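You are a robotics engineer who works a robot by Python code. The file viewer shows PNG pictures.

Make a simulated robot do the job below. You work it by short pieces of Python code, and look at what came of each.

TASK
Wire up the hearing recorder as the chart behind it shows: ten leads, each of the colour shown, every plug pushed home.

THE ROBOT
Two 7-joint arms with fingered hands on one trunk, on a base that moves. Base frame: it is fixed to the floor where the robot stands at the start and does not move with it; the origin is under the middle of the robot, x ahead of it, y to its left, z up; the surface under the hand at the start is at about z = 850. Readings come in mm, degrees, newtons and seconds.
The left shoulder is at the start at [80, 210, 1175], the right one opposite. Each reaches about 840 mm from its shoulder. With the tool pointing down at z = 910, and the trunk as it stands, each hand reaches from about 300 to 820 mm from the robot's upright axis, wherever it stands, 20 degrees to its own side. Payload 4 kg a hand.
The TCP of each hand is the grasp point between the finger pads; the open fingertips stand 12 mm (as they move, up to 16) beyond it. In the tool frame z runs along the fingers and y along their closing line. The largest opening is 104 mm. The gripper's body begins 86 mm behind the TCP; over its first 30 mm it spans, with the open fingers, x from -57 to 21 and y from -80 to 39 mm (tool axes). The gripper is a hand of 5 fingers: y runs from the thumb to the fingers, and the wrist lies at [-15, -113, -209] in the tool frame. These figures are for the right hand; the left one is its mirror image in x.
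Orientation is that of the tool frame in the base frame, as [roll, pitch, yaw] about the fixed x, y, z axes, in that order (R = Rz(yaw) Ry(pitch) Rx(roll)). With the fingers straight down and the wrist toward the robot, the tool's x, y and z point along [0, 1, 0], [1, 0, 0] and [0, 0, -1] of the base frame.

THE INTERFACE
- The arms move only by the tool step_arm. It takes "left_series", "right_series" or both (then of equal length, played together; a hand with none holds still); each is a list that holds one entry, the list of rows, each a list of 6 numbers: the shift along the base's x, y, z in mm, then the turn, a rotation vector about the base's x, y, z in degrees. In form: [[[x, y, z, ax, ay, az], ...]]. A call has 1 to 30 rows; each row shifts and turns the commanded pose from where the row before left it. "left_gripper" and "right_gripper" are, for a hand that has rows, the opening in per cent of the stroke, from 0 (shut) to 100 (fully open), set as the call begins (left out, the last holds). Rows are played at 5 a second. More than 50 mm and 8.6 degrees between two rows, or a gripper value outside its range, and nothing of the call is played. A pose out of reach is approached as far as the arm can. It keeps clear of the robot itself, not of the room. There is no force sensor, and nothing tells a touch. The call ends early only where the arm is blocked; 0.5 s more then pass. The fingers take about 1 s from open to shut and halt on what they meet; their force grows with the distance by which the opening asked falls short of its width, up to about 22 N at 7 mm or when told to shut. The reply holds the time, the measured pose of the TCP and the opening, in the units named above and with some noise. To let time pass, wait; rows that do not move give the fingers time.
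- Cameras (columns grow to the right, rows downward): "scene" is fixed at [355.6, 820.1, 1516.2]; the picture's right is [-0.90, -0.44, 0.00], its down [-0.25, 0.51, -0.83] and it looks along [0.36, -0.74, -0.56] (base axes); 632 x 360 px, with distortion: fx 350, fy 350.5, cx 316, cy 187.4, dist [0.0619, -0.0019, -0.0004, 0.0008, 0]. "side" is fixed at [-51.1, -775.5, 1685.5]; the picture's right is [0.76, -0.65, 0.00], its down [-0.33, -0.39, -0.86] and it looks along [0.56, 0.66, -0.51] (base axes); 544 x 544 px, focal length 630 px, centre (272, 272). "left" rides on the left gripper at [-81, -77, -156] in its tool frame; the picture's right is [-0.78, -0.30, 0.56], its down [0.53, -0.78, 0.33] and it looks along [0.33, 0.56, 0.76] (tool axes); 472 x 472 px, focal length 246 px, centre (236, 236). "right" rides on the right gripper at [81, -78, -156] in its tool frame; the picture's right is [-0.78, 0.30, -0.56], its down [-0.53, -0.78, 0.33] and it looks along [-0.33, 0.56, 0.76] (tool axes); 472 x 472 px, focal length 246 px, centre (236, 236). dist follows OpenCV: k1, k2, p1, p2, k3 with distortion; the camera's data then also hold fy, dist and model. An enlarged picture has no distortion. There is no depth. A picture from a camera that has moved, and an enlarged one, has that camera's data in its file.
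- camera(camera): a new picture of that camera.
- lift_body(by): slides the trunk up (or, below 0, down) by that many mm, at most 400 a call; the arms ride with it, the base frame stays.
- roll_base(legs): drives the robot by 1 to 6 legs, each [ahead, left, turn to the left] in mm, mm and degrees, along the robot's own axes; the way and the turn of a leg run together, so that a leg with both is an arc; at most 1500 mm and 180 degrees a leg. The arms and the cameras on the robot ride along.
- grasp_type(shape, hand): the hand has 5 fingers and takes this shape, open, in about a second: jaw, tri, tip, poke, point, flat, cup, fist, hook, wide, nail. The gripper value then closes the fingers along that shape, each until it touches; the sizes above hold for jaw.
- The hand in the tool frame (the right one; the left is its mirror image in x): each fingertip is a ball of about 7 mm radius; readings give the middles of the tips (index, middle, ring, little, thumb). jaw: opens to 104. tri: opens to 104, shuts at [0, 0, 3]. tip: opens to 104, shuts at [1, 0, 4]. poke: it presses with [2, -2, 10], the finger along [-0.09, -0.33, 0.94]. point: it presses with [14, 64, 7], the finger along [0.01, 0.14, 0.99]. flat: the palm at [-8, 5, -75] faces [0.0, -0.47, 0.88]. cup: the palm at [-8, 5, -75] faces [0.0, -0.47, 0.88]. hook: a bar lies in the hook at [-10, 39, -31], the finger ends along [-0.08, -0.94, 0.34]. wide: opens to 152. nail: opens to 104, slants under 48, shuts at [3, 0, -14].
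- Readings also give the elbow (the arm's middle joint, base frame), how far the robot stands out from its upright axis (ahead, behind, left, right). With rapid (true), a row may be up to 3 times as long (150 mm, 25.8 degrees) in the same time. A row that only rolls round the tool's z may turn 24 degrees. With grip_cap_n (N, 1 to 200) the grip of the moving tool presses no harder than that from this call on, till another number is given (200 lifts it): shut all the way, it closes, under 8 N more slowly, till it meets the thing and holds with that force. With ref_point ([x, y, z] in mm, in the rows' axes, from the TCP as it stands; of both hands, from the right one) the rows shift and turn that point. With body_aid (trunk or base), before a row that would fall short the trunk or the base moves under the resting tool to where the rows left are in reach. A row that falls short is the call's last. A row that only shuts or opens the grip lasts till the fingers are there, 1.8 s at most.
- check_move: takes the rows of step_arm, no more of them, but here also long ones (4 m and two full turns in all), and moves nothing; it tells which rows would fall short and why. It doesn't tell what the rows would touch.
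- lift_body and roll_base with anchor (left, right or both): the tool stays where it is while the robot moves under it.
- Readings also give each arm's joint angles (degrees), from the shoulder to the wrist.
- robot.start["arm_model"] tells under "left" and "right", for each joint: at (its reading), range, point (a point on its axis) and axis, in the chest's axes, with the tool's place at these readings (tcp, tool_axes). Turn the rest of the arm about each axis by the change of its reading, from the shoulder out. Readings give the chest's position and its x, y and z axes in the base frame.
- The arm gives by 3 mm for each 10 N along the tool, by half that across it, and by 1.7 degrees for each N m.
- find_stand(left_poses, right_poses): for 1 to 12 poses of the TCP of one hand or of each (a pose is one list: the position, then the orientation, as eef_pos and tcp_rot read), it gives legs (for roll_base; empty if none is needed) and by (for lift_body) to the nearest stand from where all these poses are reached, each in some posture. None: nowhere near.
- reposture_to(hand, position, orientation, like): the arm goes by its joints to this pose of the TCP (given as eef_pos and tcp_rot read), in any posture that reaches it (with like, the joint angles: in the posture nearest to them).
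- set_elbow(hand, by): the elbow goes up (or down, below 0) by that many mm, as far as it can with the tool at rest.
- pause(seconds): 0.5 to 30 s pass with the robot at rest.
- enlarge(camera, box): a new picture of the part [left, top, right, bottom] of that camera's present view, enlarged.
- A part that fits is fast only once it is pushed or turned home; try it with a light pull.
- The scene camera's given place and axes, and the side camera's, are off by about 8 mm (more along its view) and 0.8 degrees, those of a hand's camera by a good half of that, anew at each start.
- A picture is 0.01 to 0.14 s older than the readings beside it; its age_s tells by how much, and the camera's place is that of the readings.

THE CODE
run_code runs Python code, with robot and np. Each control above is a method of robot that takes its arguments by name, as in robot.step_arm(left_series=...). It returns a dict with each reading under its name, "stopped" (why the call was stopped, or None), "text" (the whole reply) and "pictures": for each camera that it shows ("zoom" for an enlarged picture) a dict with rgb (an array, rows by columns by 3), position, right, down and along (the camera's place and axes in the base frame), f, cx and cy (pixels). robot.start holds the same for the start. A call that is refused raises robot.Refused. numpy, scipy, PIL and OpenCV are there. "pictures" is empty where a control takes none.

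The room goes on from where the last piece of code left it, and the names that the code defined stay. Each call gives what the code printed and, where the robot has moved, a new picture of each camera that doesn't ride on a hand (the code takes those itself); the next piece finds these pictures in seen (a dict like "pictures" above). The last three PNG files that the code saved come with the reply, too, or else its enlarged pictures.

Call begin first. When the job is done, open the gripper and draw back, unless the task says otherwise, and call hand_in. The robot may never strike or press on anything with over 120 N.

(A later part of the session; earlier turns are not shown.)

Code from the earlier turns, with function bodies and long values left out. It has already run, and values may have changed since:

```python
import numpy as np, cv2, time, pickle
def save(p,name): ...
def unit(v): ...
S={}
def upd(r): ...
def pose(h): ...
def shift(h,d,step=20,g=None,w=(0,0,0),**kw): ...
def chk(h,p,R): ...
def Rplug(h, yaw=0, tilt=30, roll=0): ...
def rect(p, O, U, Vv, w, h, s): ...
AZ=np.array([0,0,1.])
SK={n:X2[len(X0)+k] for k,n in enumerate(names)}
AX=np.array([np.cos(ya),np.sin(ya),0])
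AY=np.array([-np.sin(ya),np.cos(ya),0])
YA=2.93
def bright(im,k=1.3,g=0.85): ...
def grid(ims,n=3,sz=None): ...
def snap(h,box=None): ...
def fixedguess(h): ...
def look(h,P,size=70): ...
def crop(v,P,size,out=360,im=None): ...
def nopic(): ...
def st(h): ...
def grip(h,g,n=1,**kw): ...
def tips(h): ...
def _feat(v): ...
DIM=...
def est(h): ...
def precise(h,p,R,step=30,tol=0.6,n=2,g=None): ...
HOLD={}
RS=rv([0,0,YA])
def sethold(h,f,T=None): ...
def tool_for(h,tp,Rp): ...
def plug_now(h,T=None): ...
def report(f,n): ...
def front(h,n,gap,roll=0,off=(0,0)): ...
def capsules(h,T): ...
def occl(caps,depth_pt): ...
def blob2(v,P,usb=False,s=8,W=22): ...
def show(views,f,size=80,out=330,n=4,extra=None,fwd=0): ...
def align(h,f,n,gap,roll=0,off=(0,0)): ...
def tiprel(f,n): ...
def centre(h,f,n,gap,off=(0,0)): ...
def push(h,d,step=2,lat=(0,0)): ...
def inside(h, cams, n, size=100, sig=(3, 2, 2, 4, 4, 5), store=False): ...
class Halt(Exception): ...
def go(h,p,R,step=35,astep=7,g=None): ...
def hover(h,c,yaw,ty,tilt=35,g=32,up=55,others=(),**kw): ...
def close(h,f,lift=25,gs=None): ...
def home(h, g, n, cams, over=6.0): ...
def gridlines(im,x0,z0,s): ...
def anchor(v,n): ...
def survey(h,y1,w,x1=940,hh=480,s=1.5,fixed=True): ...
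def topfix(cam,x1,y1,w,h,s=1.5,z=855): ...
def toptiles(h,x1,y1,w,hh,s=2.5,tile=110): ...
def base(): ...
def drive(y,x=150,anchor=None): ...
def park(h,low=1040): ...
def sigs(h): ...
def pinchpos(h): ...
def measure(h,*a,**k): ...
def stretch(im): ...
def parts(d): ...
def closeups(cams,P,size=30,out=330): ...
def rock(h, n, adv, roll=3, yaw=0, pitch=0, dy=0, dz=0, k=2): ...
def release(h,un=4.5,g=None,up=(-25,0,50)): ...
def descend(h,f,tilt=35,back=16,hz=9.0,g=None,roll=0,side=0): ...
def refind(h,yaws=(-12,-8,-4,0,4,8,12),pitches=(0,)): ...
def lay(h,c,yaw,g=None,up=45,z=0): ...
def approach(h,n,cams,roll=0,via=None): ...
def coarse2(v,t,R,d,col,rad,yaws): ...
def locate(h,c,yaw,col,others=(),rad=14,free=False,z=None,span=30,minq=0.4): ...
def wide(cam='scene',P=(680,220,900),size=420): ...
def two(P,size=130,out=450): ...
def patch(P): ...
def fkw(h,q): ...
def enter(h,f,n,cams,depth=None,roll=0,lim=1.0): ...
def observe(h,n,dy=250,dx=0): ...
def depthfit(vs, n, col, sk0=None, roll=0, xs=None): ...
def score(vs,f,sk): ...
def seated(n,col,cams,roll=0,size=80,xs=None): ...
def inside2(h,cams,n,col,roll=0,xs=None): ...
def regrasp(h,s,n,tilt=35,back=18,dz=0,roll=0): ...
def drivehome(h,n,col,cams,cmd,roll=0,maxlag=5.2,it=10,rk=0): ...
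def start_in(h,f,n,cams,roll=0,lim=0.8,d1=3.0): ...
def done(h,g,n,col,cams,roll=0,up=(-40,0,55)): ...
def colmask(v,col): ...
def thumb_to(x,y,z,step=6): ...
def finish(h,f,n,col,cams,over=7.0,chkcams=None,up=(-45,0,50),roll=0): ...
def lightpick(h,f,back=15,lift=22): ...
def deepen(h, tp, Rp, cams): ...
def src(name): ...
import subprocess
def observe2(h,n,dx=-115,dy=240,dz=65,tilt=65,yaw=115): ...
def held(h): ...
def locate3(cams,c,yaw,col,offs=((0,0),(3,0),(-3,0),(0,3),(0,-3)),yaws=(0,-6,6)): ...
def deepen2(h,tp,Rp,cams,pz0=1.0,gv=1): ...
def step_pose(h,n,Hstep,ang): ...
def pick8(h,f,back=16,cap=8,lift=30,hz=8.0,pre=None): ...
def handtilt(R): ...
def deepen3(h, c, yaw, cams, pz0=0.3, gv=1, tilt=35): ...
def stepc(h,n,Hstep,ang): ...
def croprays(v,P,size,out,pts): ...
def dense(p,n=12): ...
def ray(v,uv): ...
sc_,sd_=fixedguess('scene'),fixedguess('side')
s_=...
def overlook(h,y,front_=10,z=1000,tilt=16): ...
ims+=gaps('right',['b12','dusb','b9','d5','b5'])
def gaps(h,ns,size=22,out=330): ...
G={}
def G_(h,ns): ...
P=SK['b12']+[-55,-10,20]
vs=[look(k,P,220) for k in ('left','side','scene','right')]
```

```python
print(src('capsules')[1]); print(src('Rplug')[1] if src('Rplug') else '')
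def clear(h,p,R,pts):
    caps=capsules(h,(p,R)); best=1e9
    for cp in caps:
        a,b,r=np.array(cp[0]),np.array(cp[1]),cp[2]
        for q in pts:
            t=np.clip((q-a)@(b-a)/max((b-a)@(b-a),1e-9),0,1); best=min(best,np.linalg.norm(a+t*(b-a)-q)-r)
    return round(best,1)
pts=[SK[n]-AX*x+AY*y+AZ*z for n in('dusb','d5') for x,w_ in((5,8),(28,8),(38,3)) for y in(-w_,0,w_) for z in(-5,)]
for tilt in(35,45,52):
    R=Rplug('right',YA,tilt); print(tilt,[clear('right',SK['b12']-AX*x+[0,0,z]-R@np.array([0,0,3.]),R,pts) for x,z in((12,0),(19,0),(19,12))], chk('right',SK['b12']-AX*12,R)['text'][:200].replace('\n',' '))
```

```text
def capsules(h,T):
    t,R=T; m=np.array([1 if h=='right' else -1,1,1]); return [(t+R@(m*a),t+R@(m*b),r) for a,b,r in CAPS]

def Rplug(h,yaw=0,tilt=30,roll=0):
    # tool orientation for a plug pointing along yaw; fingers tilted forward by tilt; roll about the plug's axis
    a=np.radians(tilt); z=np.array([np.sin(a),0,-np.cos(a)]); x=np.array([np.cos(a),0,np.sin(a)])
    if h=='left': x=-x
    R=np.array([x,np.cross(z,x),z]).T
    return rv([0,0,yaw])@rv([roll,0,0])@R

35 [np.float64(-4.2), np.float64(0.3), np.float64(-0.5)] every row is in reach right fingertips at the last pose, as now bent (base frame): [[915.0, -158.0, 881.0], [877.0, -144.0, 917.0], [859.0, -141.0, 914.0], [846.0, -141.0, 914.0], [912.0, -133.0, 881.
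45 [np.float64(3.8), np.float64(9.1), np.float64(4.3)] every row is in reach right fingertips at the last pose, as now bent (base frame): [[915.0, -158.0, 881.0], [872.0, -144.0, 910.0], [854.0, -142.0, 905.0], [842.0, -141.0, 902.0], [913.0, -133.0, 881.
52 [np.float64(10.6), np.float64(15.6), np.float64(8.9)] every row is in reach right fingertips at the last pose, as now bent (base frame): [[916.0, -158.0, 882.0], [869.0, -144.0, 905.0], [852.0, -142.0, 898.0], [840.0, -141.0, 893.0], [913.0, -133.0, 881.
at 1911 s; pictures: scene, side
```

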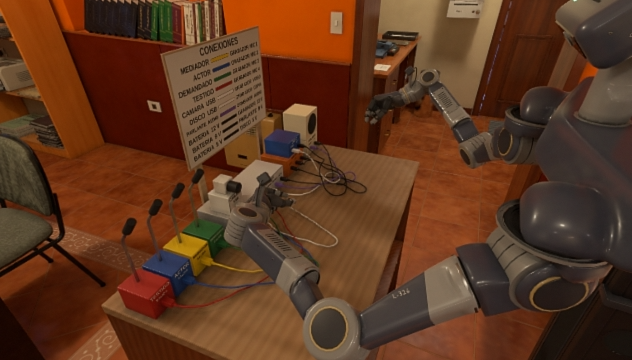

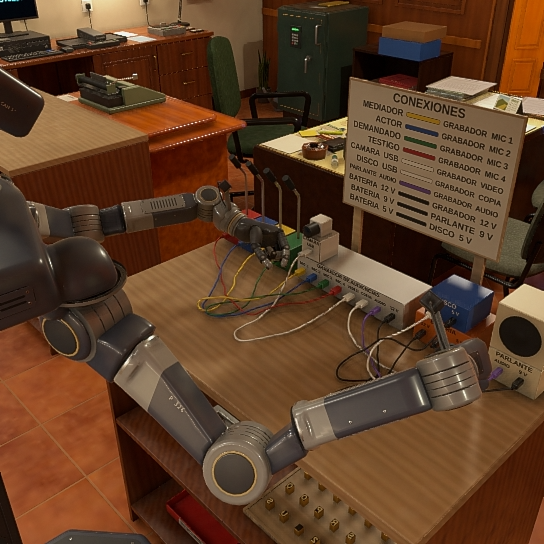

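```python
nopic()
h='right'; R=Rplug(h,YA,55)
def at(x,y,z): return SK['b12']+RS@np.array([x,y,z],float)-R@np.array([0,0,3.])
go(h,[720,-190,1030],Rplug(h,25,50),step=30,g=27); go(h,at(-85,-12,85),R,step=20); st(h)
go(h,at(-75,-10,30),R,step=8); go(h,at(-60,-1,10),R,step=6); upd(robot.pause(seconds=0.5))
P=SK['b12']+[-45,-10,25]; vs=[look(k,P,150) for k in ('right','left','scene')]
save(grid([bright(crop(v,P,150,400)) for v in vs],3),'a.png'); st(h)
```

```text
right [ 835.9 -163.5  967.3] q [32, 44, -46, 81, -19, -74, 122] elbow [392, -154, 950] armz 119 w 25.8
right [ 860.5 -151.8  892.1] q [28, 42, -48, 68, -25, -65, 133] elbow [390, -142, 941] armz 98 w 25.8
at 1919 s; pictures: scene, side, a.png
```

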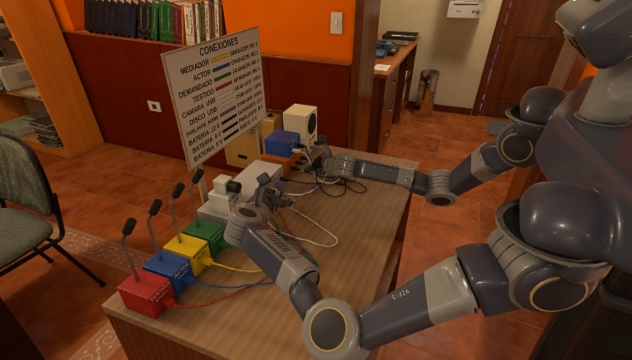

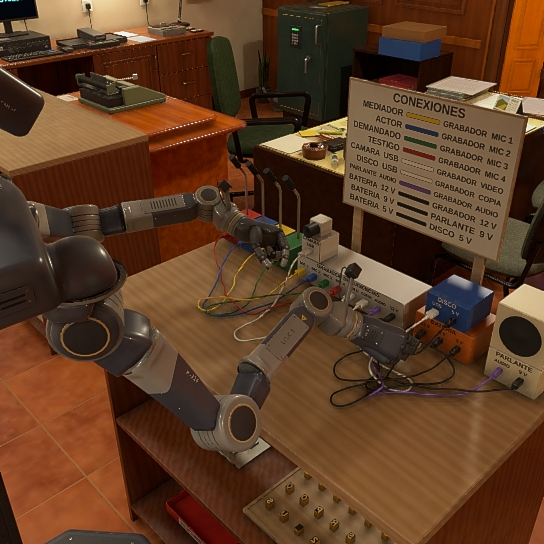

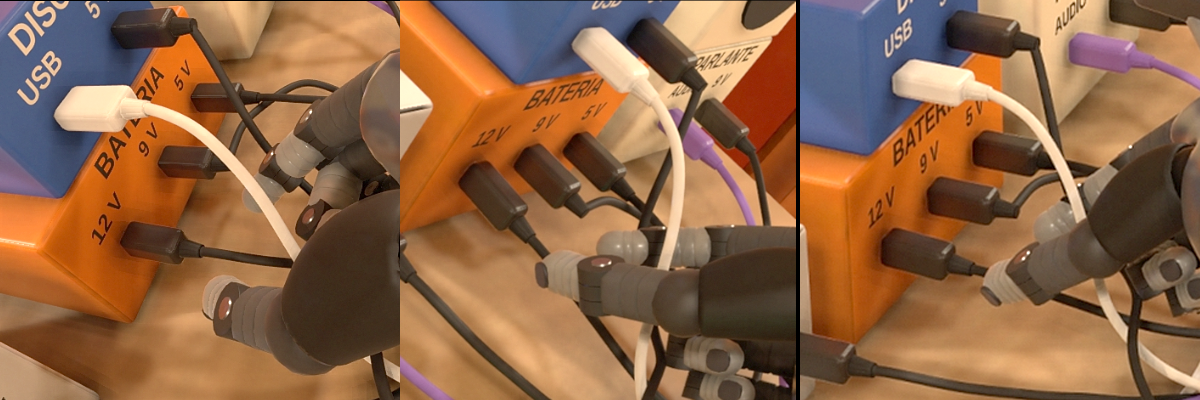

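```python
nopic()
upd(robot.set_elbow(hand=h,by=40.0)); upd(robot.pause(seconds=0.5))
go(h,at(-45,0,3),R,step=5,g=23); go(h,at(-20,0,0),R,step=4); upd(robot.pause(seconds=0.5)); precise(h,at(-20,0,0),R,step=4,n=1)
P=SK['b12']+[-25,-5,20]; vs=[look(k,P,120) for k in ('right','left','scene')]
save(grid([bright(crop(v,P,120,400)) for v in vs],3),'a.png'); st(h); print(at(-20,0,0)-est(h)[0])
```

```text
right [ 900.  -147.5  881.5] q [28, 56, -67, 54, -11, -62, 147] elbow [437, -167, 1000] armz 140 w 22.5
[-0.03  0.39 -0.07]
at 1926 s; pictures: scene, side, a.png
```

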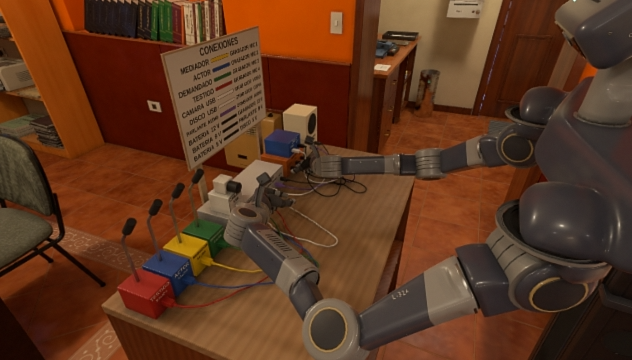

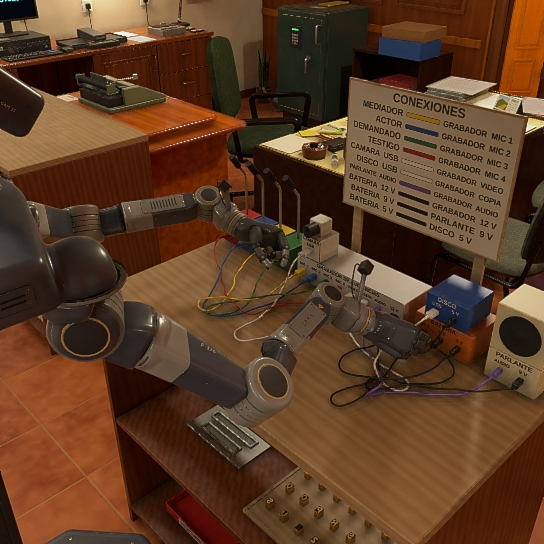

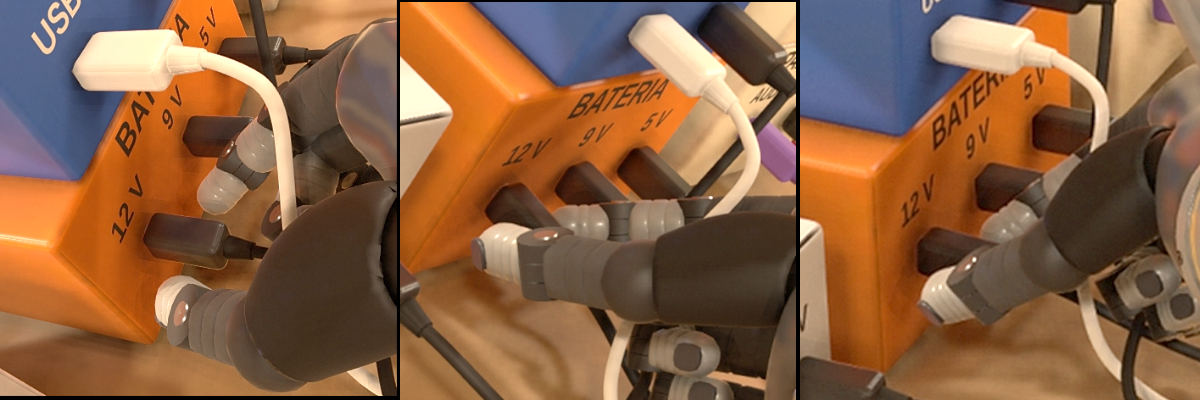

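```python
nopic()
d=DIM['dc']; grip(h,(d['W']+2)/1.04); grip(h,1,4,grip_cap_n=200); print(S[h+'_gripper_width'])
sethold(h,dict(t=SK['b12']-AX*0.9,R=RS,d=d),est(h)); t0=est(h)[0]
g=inside2(h,('left',),'b12','black',xs=(0,1,2)); a=show(g['views'],g,55,300)
push(h,3.5,step=1); print(RS.T@(est(h)[0]-t0)); rock(h,'b12',2.5,roll=0,dy=0.4,dz=0.6,k=1); print(RS.T@(est(h)[0]-t0))
push(h,1.5,step=1); print(RS.T@(est(h)[0]-t0))
g=inside2(h,('left',),'b12','black',xs=(0,1,2)); save(np.vstack([a,show(g['views'],g,55,300)]),'a.png')
```

```text
12.3
face [ 0.31 -0.66 -0.41] rpy [ 2.3  -2.71  0.36] hand [-0.9  0.   0. ] inl [0.34, 0.19] w 12.3
[ 0.35 -0.2  -0.13]
[ 1.32 -0.07  0.23]
[ 1.72 -0.47  0.04]
face [-0.45 -0.58 -0.23] rpy [ 0.17 -2.27  1.26] hand [ 0.81 -0.54 -0.04] inl [0.32, 0.21] w 12.3
at 1933 s; pictures: scene, side, a.png
```

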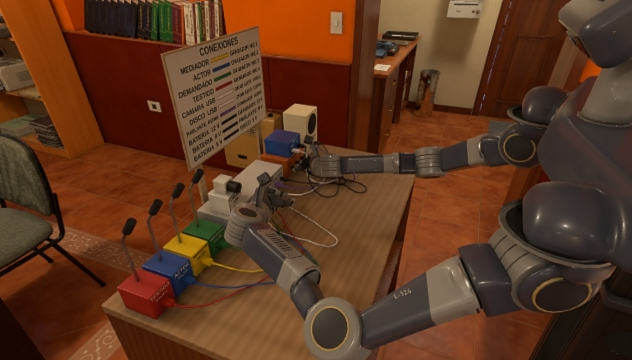

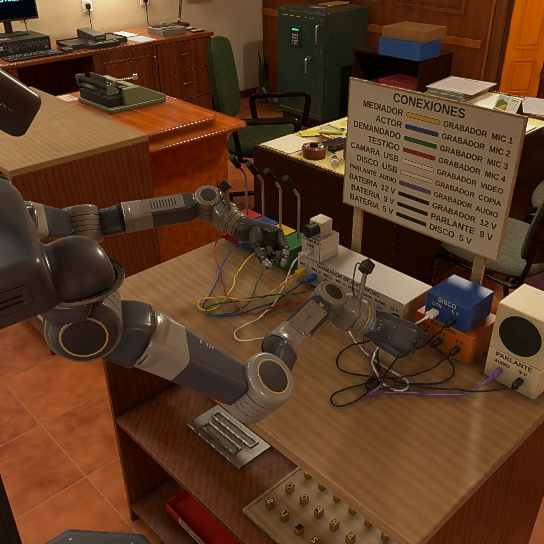

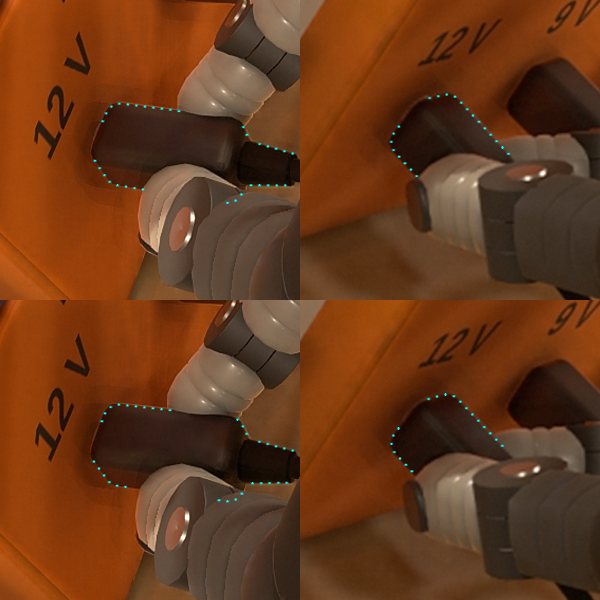

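```python
nopic()
P=SK['b12']-AX*5; v0=vs[1]; v1=look('left',SK['b12']+[-25,-5,20],120); v2=look('scene',SK['b12']+[-25,-5,20],120)
def mark(im):
    im=bright(im).copy()
    for u in range(0,400,50): cv2.line(im,(u,0),(u,400),(0,255,0),1); cv2.line(im,(0,u),(400,u),(0,255,0),1)
    return im
save(grid([mark(crop(v,P,32,400)) for v in (v0,v1,vs[2],v2)],2),'a.png'); print(v0['position']-v1['position'])
```

```text
[1.77 0.22 0.05]
at 1933 s; pictures: a.png
```

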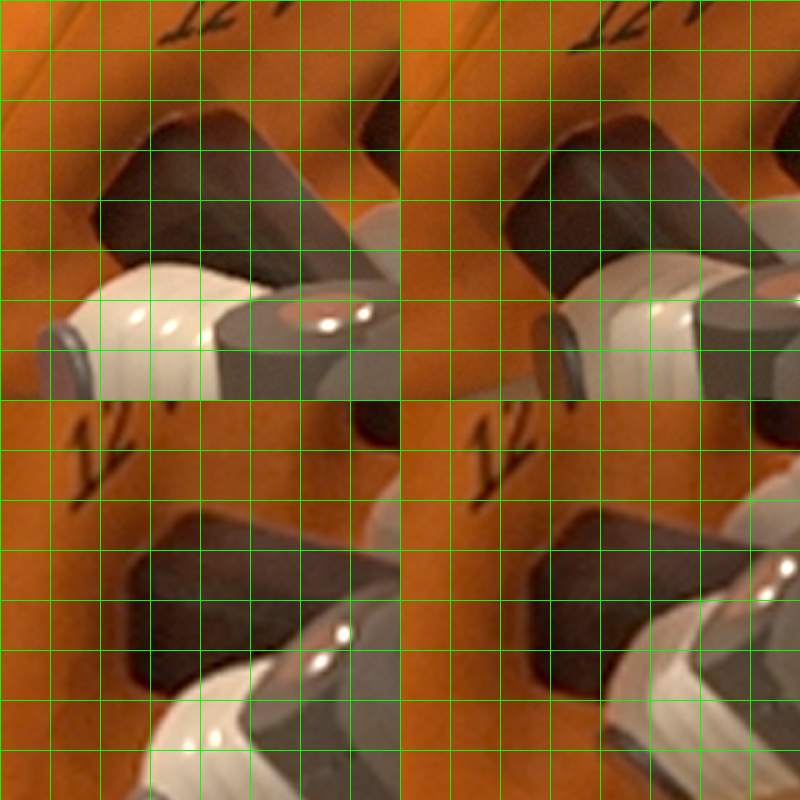

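```python
nopic()
ims=[mark(crop(vs[2],P,32,400))]
for i in range(2):
    rock(h,'b12',1.3,roll=4,dy=0.5,dz=0.8,k=1); print(RS.T@(est(h)[0]-t0),S[h+'_gripper_width'])
    v2=look('scene',SK['b12']+[-25,-5,20],120); ims.append(mark(crop(v2,P,32,400)))
save(grid(ims,3),'a.png')
```

```text
[ 1.87 -0.69  0.85] 12.2
[ 3.02 -0.99  1.11] 12.0
at 1937 s; pictures: scene, side, a.png
```

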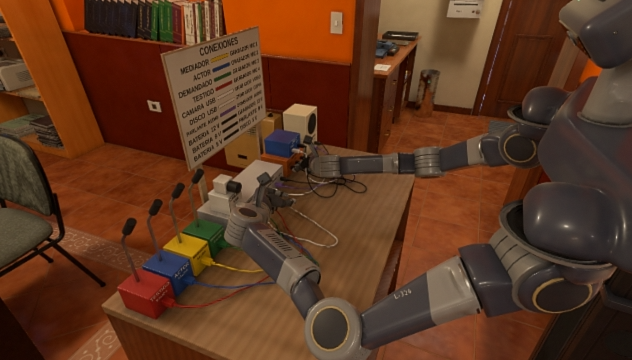

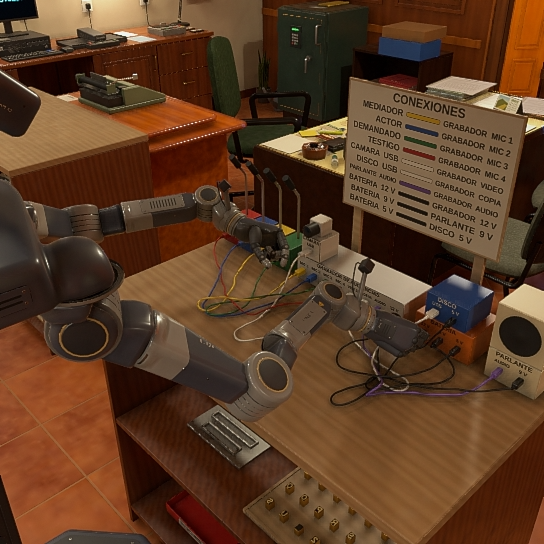

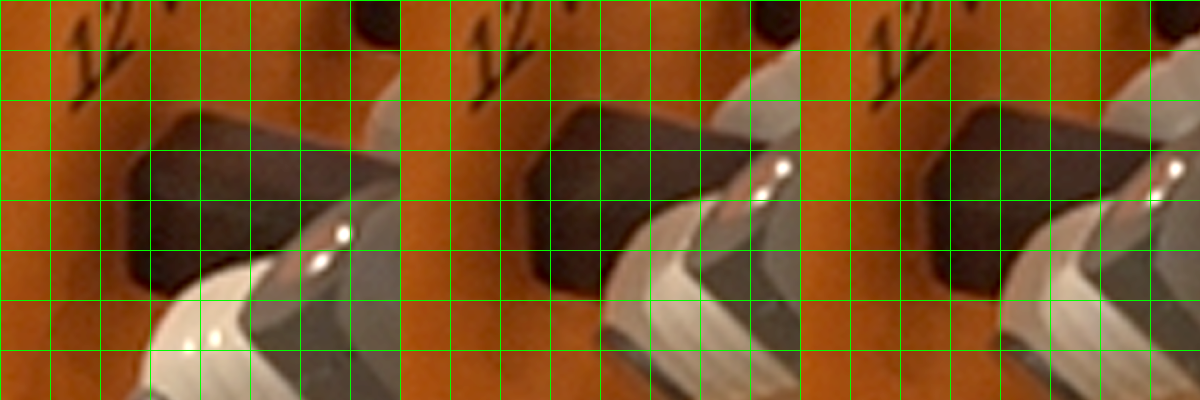

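```python
nopic()
rock(h,'b12',1.2,roll=4,dy=0.5,dz=0.8,k=2); e=RS.T@(est(h)[0]-t0); print(e,S[h+'_gripper_width'])
v2=look('scene',SK['b12']+[-25,-5,20],120); ims.append(mark(crop(v2,P,32,400))); save(grid([ims[0],ims[-2],ims[-1]],3),'b.png')
lag=11.3-e[0]; shift(h,-AX*(lag-1.0),step=2); grip(h,22,3); HOLD.pop(h,None)
go(h,at(-48,0,4),R,step=5); go(h,at(-72,-8,25),R,step=6,g=27); go(h,at(-88,-12,95),R,step=10); upd(robot.pause(seconds=0.5))
shift('left',[-50,60,70],step=30)
go(h,[830,-230,1010],Rplug(h,YA,25),step=25)
overlook('right',-165,z=1000,front_=8); G_('right',['b12','dusb','b9','d5','b5'])
save(grid([G[n] for n in ['b12','b9','b5','dusb','d5']],3),'a.png')
```

```text
[ 3.8  -0.76  0.97] 12.1
at 1954 s; pictures: scene, side, b.png, a.png
```

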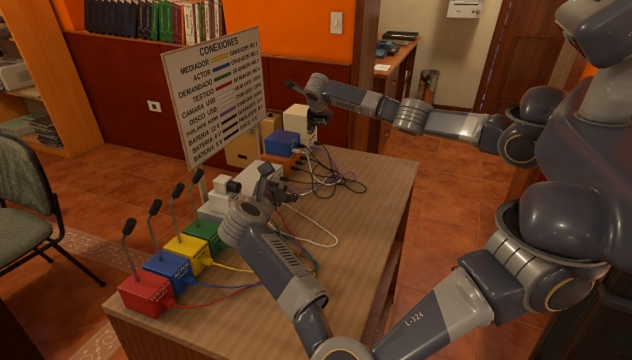

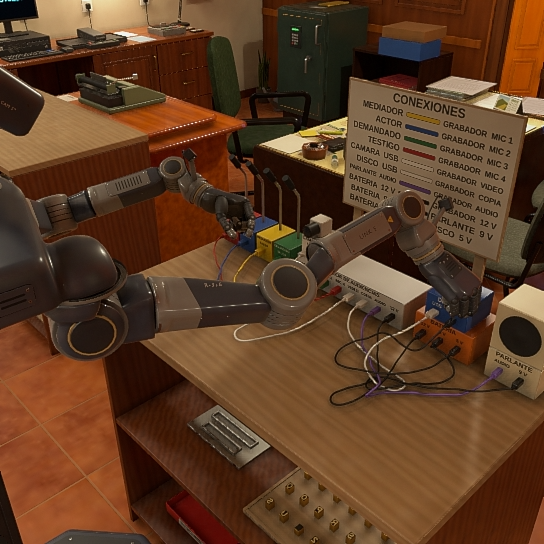

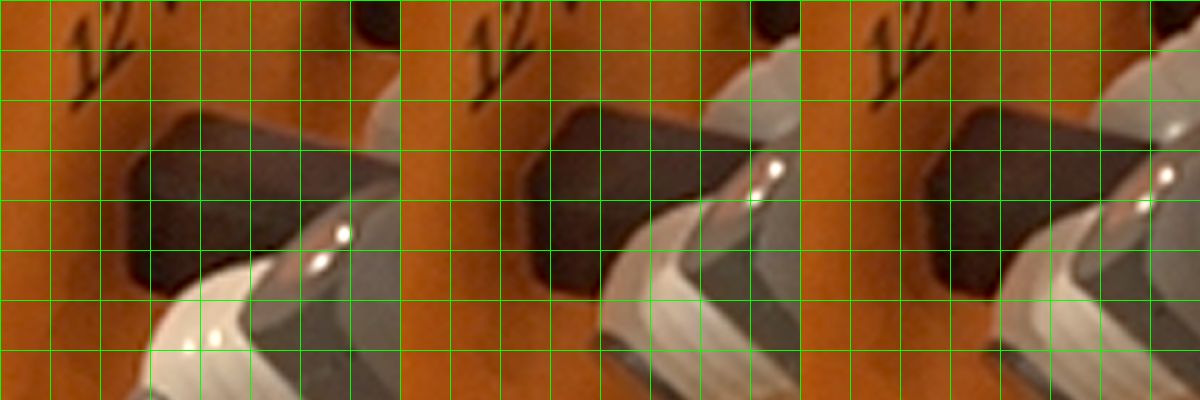

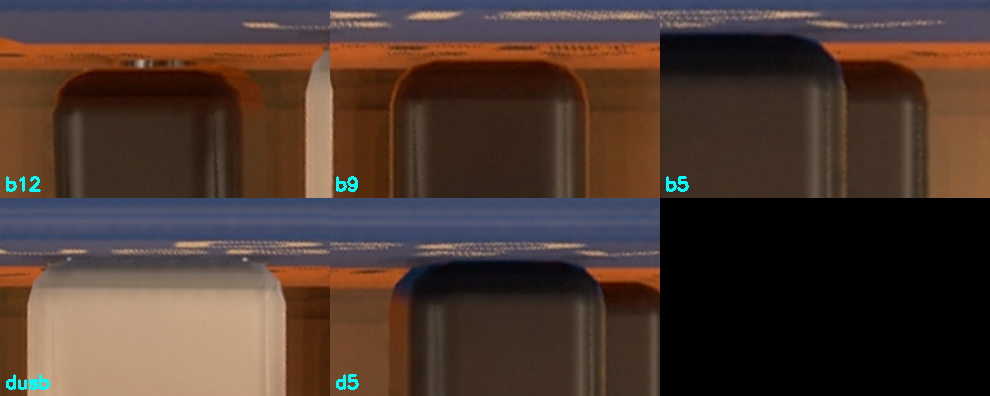

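```python
nopic()
go(h,[800,-200,1030],Rplug(h,10,35),step=25,g=27); go(h,at(-85,-12,100),R,step=20)
observe2('left','b12',dx=-165,dy=300,dz=100)
P=SK['b12']+[-55,-10,30]; vs=[look(k,P,190) for k in ('right','left','scene')]
save(grid([bright(crop(v,P,190,400)) for v in vs],3),'a.png'); st(h)
```

```text
left [757.8 151.8 979.8] q [24, 64, -65, 54, 119, -56, 1] elbow [462, 508, 1033] armz 183 w 18.9
right [ 836.2 -163.4  982.6] q [41, 56, -66, 82, -6, -79, 134] elbow [405, -213, 1000] armz 160 w 28.3
at 1959 s; pictures: scene, side, a.png
```

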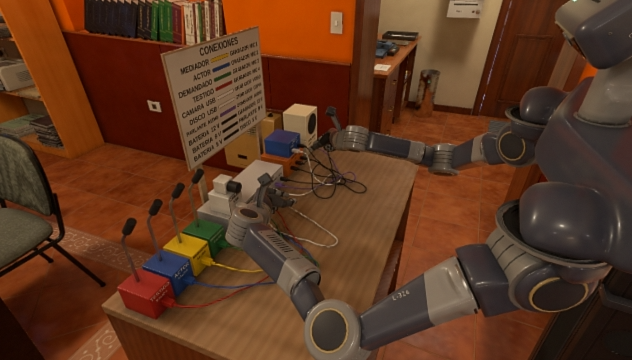

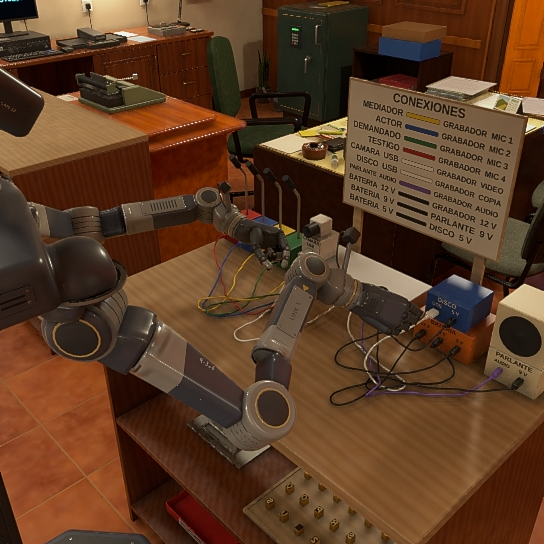

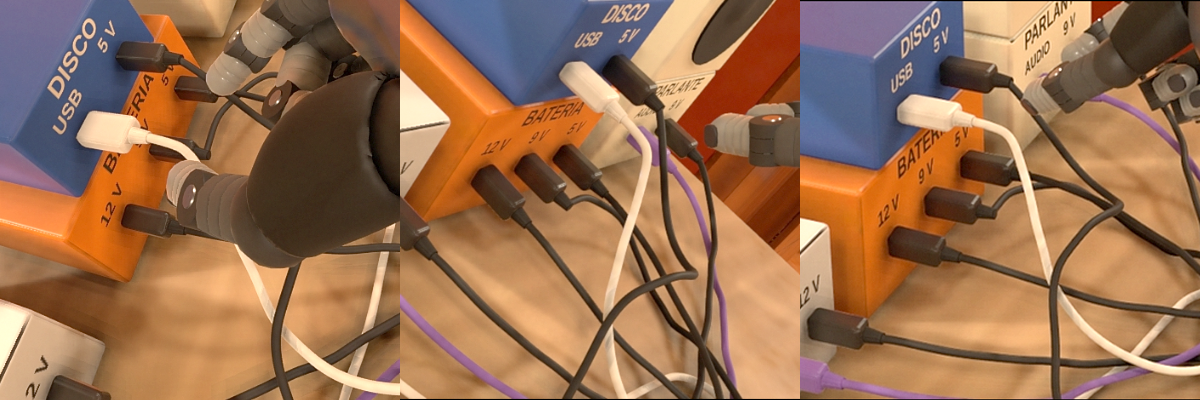

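```python
nopic()
go(h,at(-77,-5,30),R,step=8); go(h,at(-60,0,10),R,step=6); go(h,at(-45,0,3),R,step=5,g=23); go(h,at(-20,0,0),R,step=4); upd(robot.pause(seconds=0.5)); precise(h,at(-20,-0.4,-0.3),R,step=4,n=1)
P=SK['b12']+[-25,-5,20]; vs=[look(k,P,120) for k in ('right','left','scene')]
save(grid([bright(crop(v,P,120,400)) for v in vs],3),'a.png'); st(h); print(at(-20,0,0)-est(h)[0])
```

```text
right [ 900.7 -148.6  883. ] q [27, 55, -66, 54, -13, -63, 147] elbow [437, -164, 997] armz 140 w 23.3
[ 0.15  1.28 -0.38]
at 1969 s; pictures: scene, side, a.png
```

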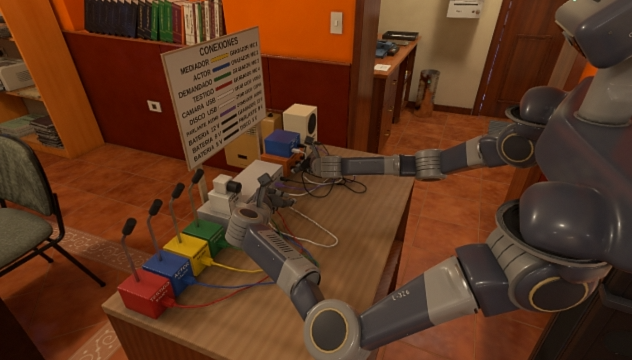

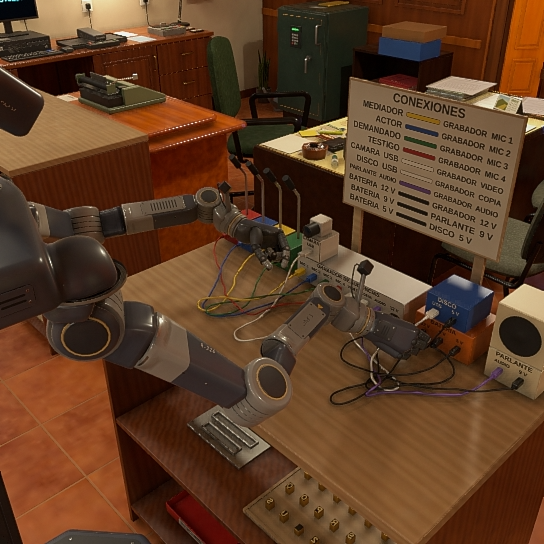

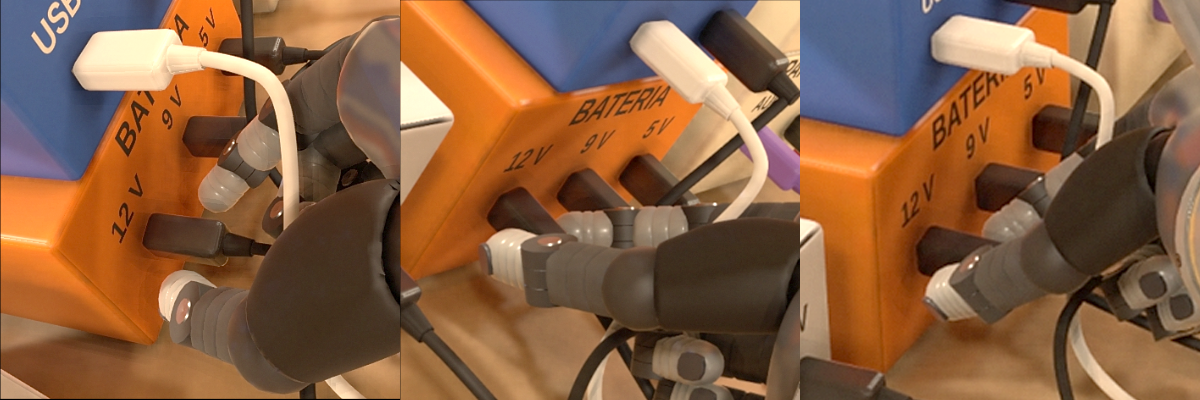

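```python
nopic()
grip(h,(d['W']+2)/1.04); grip(h,1,4,grip_cap_n=200); print(S[h+'_gripper_width']); t0=est(h)[0]
P=SK['b12']-AX*5; ims=[]
def shot(): ims.append(mark(crop(look('scene',SK['b12']+[-25,-5,20],120),P,32,400))); print(RS.T@(est(h)[0]-t0),S[h+'_gripper_width'])
shot()
push(h,8.5,step=1.2,lat=(0.5,-2.0)); shot()
for dy,dz in((0,-1.3),(1.2,0),(0,2.2),(-2.4,0),(0,-2.2),(1.2,1.3)):
    shift(h,RS@np.array([0.25,dy,dz]),step=0.8)
upd(robot.pause(seconds=0.6)); shot()
save(grid(ims,3),'a.png')
```

```text
10.2
Traceback (most recent call last):
  File "code238", line 5, in <module>
    shot()
    ~~~~^^
  File "code238", line 4, in shot
    def shot(): ims.append(mark(crop(look('scene',SK['b12']+[-25,-5,20],120),P,32,400))); print(RS.T@(est(h)[0]-t0),S[h+'_gripper_width'])
                                     ~~~~^^^^^^^^^^^^^^^^^^^^^^^^^^^^^^^^^^^
TypeError: shot() takes 0 positional arguments but 2 were given
at 1971 s; pictures: scene, side, a.png
```

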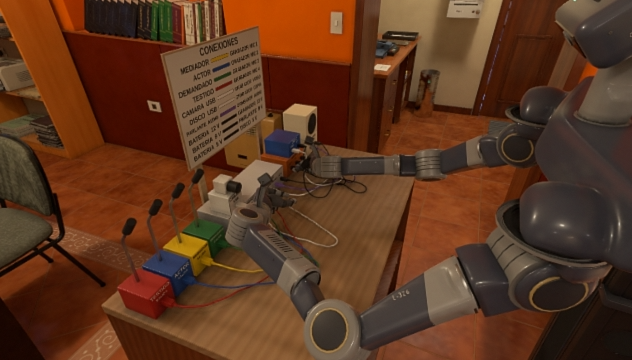

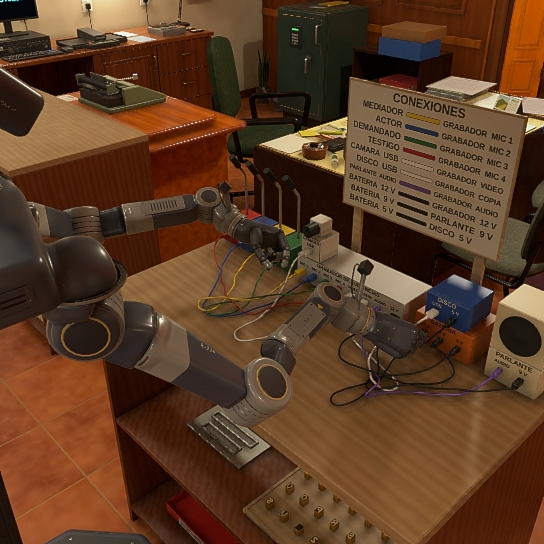

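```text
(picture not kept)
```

```python
s_=src('shot'); print(s_); exec(s_[1]); nopic()
ims=[]
def watch(): ims.append(mark(crop(look('scene',SK['b12']+[-25,-5,20],120),P,32,400))); print(RS.T@(est(h)[0]-t0),S[h+'_gripper_width'])
watch()
push(h,8.5,step=1.2,lat=(0.5,-2.0)); watch()
for dy,dz in((0,-1.3),(1.2,0),(0,2.2),(-2.4,0),(0,-2.2),(1.2,1.3)):
    shift(h,RS@np.array([0.25,dy,dz]),step=0.8)
upd(robot.pause(seconds=0.6)); watch()
save(grid(ims,3),'a.png')
```

```text
None
Traceback (most recent call last):
  File "code239", line 1, in <module>
    s_=src('shot'); print(s_); exec(s_[1]); nopic()
                                    ~~^^^
TypeError: 'NoneType' object is not subscriptable
at 1971 s; pictures: none, as the robot has not moved
```

```python
print(subprocess.run("grep -n 'shot' lib*.py; grep -n 'snap' lib*.py | head -20",shell=True,capture_output=True,text=True).stdout)
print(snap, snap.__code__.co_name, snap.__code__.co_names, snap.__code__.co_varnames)
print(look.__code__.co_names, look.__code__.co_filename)
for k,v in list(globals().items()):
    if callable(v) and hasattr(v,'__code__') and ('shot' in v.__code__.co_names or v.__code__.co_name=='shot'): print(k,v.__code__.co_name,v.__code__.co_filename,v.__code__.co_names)
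```

```text
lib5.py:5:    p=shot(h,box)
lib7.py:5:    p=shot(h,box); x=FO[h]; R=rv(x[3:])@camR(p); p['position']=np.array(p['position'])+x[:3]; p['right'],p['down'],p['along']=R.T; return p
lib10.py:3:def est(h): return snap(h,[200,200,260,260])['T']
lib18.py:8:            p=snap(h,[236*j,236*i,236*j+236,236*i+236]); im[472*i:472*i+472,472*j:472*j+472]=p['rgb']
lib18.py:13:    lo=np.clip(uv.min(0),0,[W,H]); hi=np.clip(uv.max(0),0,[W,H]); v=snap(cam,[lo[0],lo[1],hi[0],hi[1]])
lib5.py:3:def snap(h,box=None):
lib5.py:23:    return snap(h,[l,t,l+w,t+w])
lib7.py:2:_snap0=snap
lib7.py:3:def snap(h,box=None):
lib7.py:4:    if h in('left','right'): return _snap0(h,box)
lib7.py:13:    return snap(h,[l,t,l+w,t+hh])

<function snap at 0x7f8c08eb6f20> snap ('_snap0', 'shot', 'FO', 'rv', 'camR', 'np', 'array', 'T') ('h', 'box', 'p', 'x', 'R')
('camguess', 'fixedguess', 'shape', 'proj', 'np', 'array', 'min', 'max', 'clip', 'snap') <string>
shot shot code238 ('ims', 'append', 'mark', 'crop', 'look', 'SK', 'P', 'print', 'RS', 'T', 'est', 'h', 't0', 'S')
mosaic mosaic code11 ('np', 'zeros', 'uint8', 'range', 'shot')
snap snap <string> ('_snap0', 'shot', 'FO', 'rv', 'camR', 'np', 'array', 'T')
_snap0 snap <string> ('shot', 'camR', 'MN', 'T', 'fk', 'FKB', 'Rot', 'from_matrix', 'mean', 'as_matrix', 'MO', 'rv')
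at 1971 s; pictures: none, as the robot has not moved
```

```python
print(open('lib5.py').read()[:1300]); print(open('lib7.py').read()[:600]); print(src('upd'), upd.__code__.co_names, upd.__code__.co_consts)
r=robot.enlarge(camera='right',box=[200,200,260,260]); print([k for k in r.keys()]); print({k:(v if k!='rgb' else v.shape) for k,v in r['pictures']['zoom'].items()}); print([k for k in vs[0].keys()])
```

```text
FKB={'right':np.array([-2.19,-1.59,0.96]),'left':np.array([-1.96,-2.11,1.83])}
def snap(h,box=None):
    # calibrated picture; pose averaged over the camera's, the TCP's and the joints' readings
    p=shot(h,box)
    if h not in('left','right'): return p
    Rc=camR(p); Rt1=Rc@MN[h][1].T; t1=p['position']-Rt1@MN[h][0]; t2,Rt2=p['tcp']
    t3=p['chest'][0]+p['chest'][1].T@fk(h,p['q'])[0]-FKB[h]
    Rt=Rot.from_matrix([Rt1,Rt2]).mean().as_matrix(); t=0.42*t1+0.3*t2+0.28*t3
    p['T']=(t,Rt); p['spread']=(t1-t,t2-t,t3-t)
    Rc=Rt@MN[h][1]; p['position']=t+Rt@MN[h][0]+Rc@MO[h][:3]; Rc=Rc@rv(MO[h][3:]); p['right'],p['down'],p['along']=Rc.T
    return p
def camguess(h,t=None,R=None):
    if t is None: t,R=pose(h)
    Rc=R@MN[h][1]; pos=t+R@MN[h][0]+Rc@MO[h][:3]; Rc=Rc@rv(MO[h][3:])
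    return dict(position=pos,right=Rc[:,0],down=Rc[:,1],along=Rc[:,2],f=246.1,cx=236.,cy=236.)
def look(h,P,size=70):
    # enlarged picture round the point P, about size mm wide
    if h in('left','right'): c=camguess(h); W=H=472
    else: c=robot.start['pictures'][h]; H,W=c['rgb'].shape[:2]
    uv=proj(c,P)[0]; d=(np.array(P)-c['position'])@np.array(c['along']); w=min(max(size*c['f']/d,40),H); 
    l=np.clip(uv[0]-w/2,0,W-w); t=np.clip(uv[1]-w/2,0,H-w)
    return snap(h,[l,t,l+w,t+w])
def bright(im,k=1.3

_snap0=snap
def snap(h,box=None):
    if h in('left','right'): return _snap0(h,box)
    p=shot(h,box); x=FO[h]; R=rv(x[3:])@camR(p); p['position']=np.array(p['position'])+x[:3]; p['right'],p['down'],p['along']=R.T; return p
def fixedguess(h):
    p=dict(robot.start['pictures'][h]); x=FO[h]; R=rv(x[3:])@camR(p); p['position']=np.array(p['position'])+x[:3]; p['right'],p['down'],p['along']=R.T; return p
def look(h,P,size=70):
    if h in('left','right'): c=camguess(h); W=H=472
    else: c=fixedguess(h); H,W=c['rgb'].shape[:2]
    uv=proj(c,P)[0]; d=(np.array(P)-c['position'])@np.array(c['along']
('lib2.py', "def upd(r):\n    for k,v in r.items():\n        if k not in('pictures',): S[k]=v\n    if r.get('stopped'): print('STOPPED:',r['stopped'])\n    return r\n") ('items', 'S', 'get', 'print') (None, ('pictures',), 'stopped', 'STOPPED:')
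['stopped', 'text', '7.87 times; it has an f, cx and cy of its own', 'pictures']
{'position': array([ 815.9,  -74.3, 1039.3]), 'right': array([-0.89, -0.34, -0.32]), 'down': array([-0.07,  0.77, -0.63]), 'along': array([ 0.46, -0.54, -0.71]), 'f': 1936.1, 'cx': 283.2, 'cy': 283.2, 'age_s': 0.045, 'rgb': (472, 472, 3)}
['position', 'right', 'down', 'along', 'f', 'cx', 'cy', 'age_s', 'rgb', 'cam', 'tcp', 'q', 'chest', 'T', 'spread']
at 1971 s; pictures: 4274_zoom.png
```

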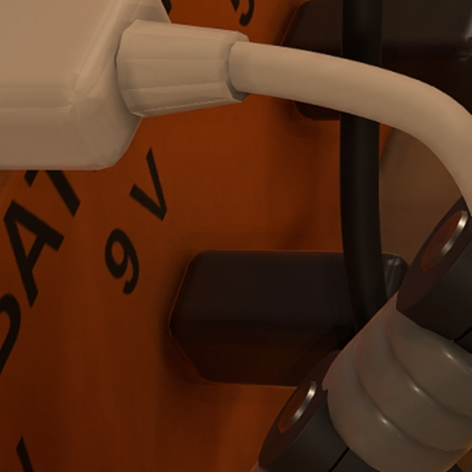

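```python
print(vs[0]['tcp'],vs[0]['q'],vs[0]['chest'],vs[0]['cam']); print([k for k in vs[2].keys()]); print({k:v for k,v in S.items() if 'chest' in k or 'joint' in k}); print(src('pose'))
print({k:vs[0][k] for k in('f','cx','cy')}, vs[0]['rgb'].shape)
print(subprocess.run("grep -n 'cx' lib.py lib2.py lib3.py lib4.py | head",shell=True,capture_output=True,text=True).stdout)
```

```text
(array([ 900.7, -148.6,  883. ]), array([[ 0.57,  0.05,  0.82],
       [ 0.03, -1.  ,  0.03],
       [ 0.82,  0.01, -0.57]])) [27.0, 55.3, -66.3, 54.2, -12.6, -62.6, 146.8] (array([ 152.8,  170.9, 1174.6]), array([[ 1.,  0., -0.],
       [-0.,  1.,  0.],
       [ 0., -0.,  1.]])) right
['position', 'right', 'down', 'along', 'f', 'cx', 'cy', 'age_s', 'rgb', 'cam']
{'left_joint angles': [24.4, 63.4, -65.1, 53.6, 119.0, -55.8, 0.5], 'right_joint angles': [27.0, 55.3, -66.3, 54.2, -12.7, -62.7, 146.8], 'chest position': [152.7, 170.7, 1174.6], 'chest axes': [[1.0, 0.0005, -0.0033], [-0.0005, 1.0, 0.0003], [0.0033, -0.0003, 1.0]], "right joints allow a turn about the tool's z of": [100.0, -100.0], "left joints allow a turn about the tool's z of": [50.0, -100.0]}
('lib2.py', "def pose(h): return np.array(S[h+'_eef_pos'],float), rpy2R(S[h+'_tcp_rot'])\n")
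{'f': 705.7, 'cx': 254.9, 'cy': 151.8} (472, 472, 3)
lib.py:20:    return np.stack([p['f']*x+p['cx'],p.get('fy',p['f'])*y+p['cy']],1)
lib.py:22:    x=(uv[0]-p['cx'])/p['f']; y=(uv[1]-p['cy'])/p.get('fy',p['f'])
at 1971 s; pictures: none, as the robot has not moved
```

```python
code='''
def shot(h,box=None):
    r=robot.camera(camera=h) if box is None else robot.enlarge(camera=h,box=[int(round(float(b))) for b in box])
    p=dict(list(r['pictures'].values())[0]); p['cam']=h
    if h in('left','right'):
        p['tcp']=pose(h); p['q']=list(S[h+'_joint angles']); p['chest']=(np.array(S['chest position'],float),np.array(S['chest axes'],float))
    return p
'''
open('lib36.py','a').write(code); exec(code); nopic()
print(est(h)[0]-t0)
ims=[]
def watch(): ims.append(mark(crop(look('scene',SK['b12']+[-25,-5,20],120),P,32,400))); print(RS.T@(est(h)[0]-t0),S[h+'_gripper_width'])
watch()
push(h,8.5,step=1.2,lat=(0.5,-2.0)); watch()
for dy,dz in((0,-1.3),(1.2,0),(0,2.2),(-2.4,0),(0,-2.2),(1.2,1.3)):
    shift(h,RS@np.array([0.25,dy,dz]),step=0.8)
upd(robot.pause(seconds=0.6)); watch()
save(grid(ims,3),'a.png')
```

```text
[0. 0. 0.]
[0. 0. 0.] 10.2
[ 2.29  0.87 -0.38] 10.2
[4.4  0.39 0.72] 10.5
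at 1978 s; pictures: scene, side, a.png
```

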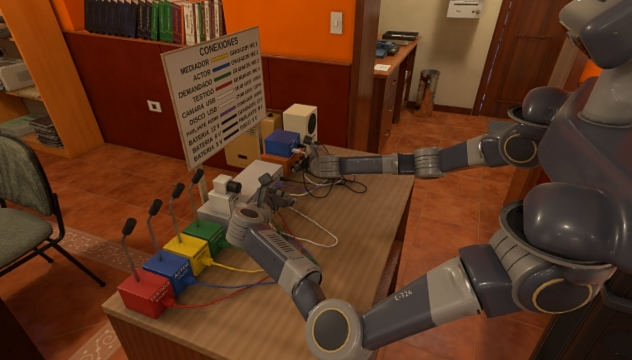

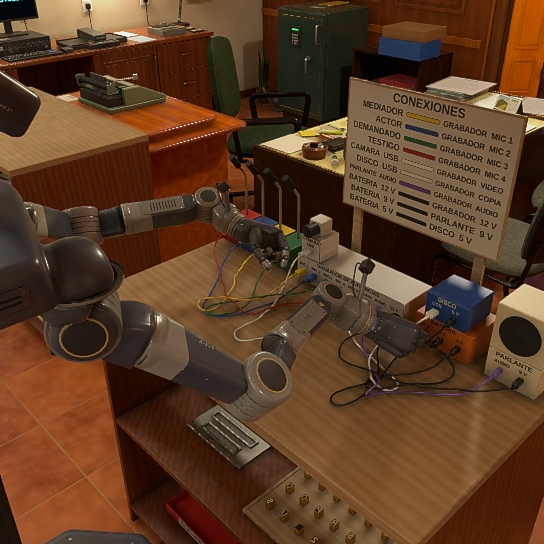

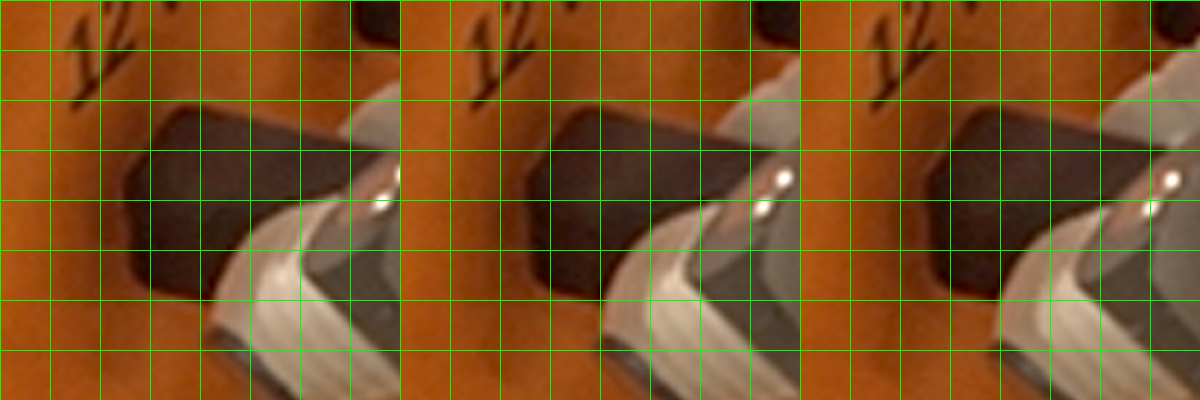

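```python
nopic()
shift(h,RS@np.array([-5,-0.3,1.6]),step=2); grip(h,20,3)
go(h,at(-37,-0.3,0),R,step=4); upd(robot.pause(seconds=0.5)); precise(h,at(-36.5,-0.3,-0.3),R,step=3,n=1)
grip(h,10); grip(h,0,4,grip_cap_n=200); t0=est(h)[0]; print(RS.T@(t0-at(0,0,0)),S[h+'_gripper_width'])
ims=[]; watch()
push(h,5,step=1.2,lat=(0.1,-0.6)); watch()
Q=SK['b12']+[-25,0,3]; vv=[look(k,Q,70) for k in ('right','left','scene')]
save(np.vstack([grid([bright(crop(v,Q,70,400)) for v in vv],3)]),'a.png')
```

```text
[-37.91  -1.2    1.1 ] 5.4
[0. 0. 0.] 5.4
[1.48 0.1  0.49] 3.6
at 1990 s; pictures: scene, side, a.png
```

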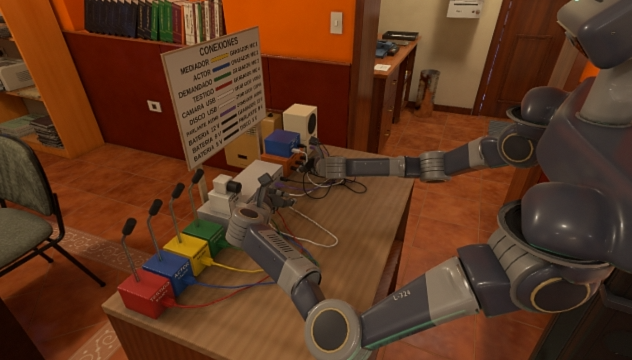

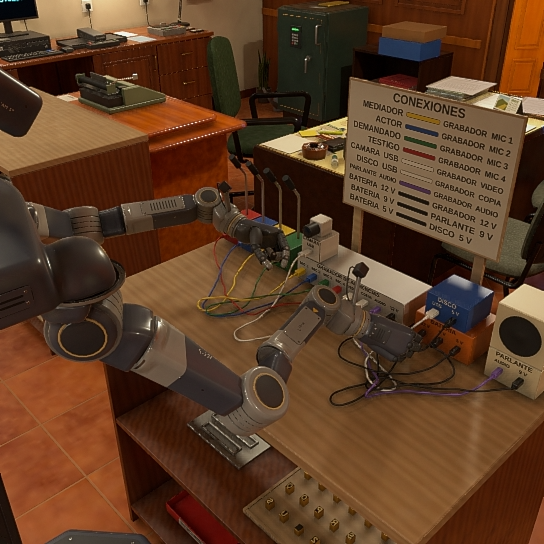

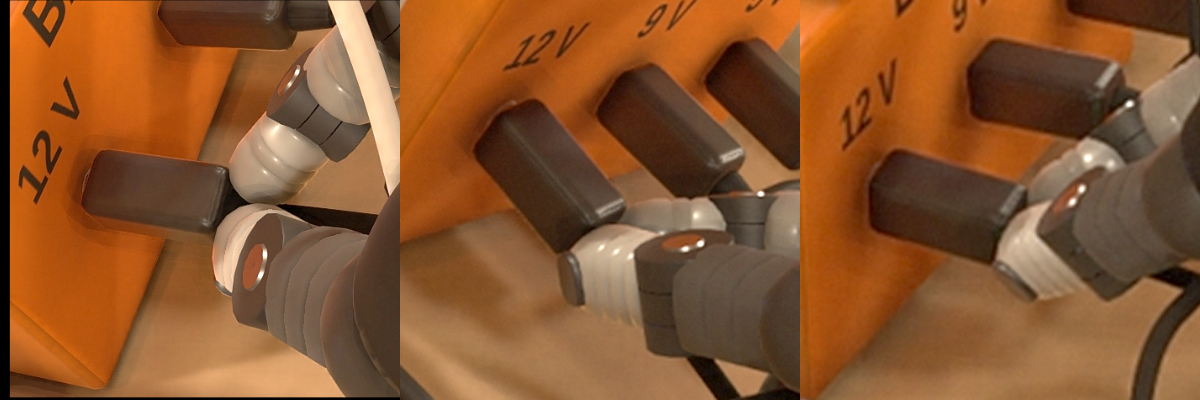

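```python
nopic()
push(h,3,step=1,lat=(0.1,-0.9)); watch()
push(h,3,step=1,lat=(0.1,-0.8)); watch()
save(grid([ims[0],ims[-2],ims[-1]],3),'a.png')
vv=[look(k,Q,70) for k in ('right','left','scene')]; save(grid([bright(crop(v,Q,70,330)) for v in vv],3),'b.png')
```

```text
[ 3.53 -0.28 -0.6 ] 3.9
[ 4.5  -0.99 -0.31] 4.0
at 1993 s; pictures: scene, side, a.png, b.png
```

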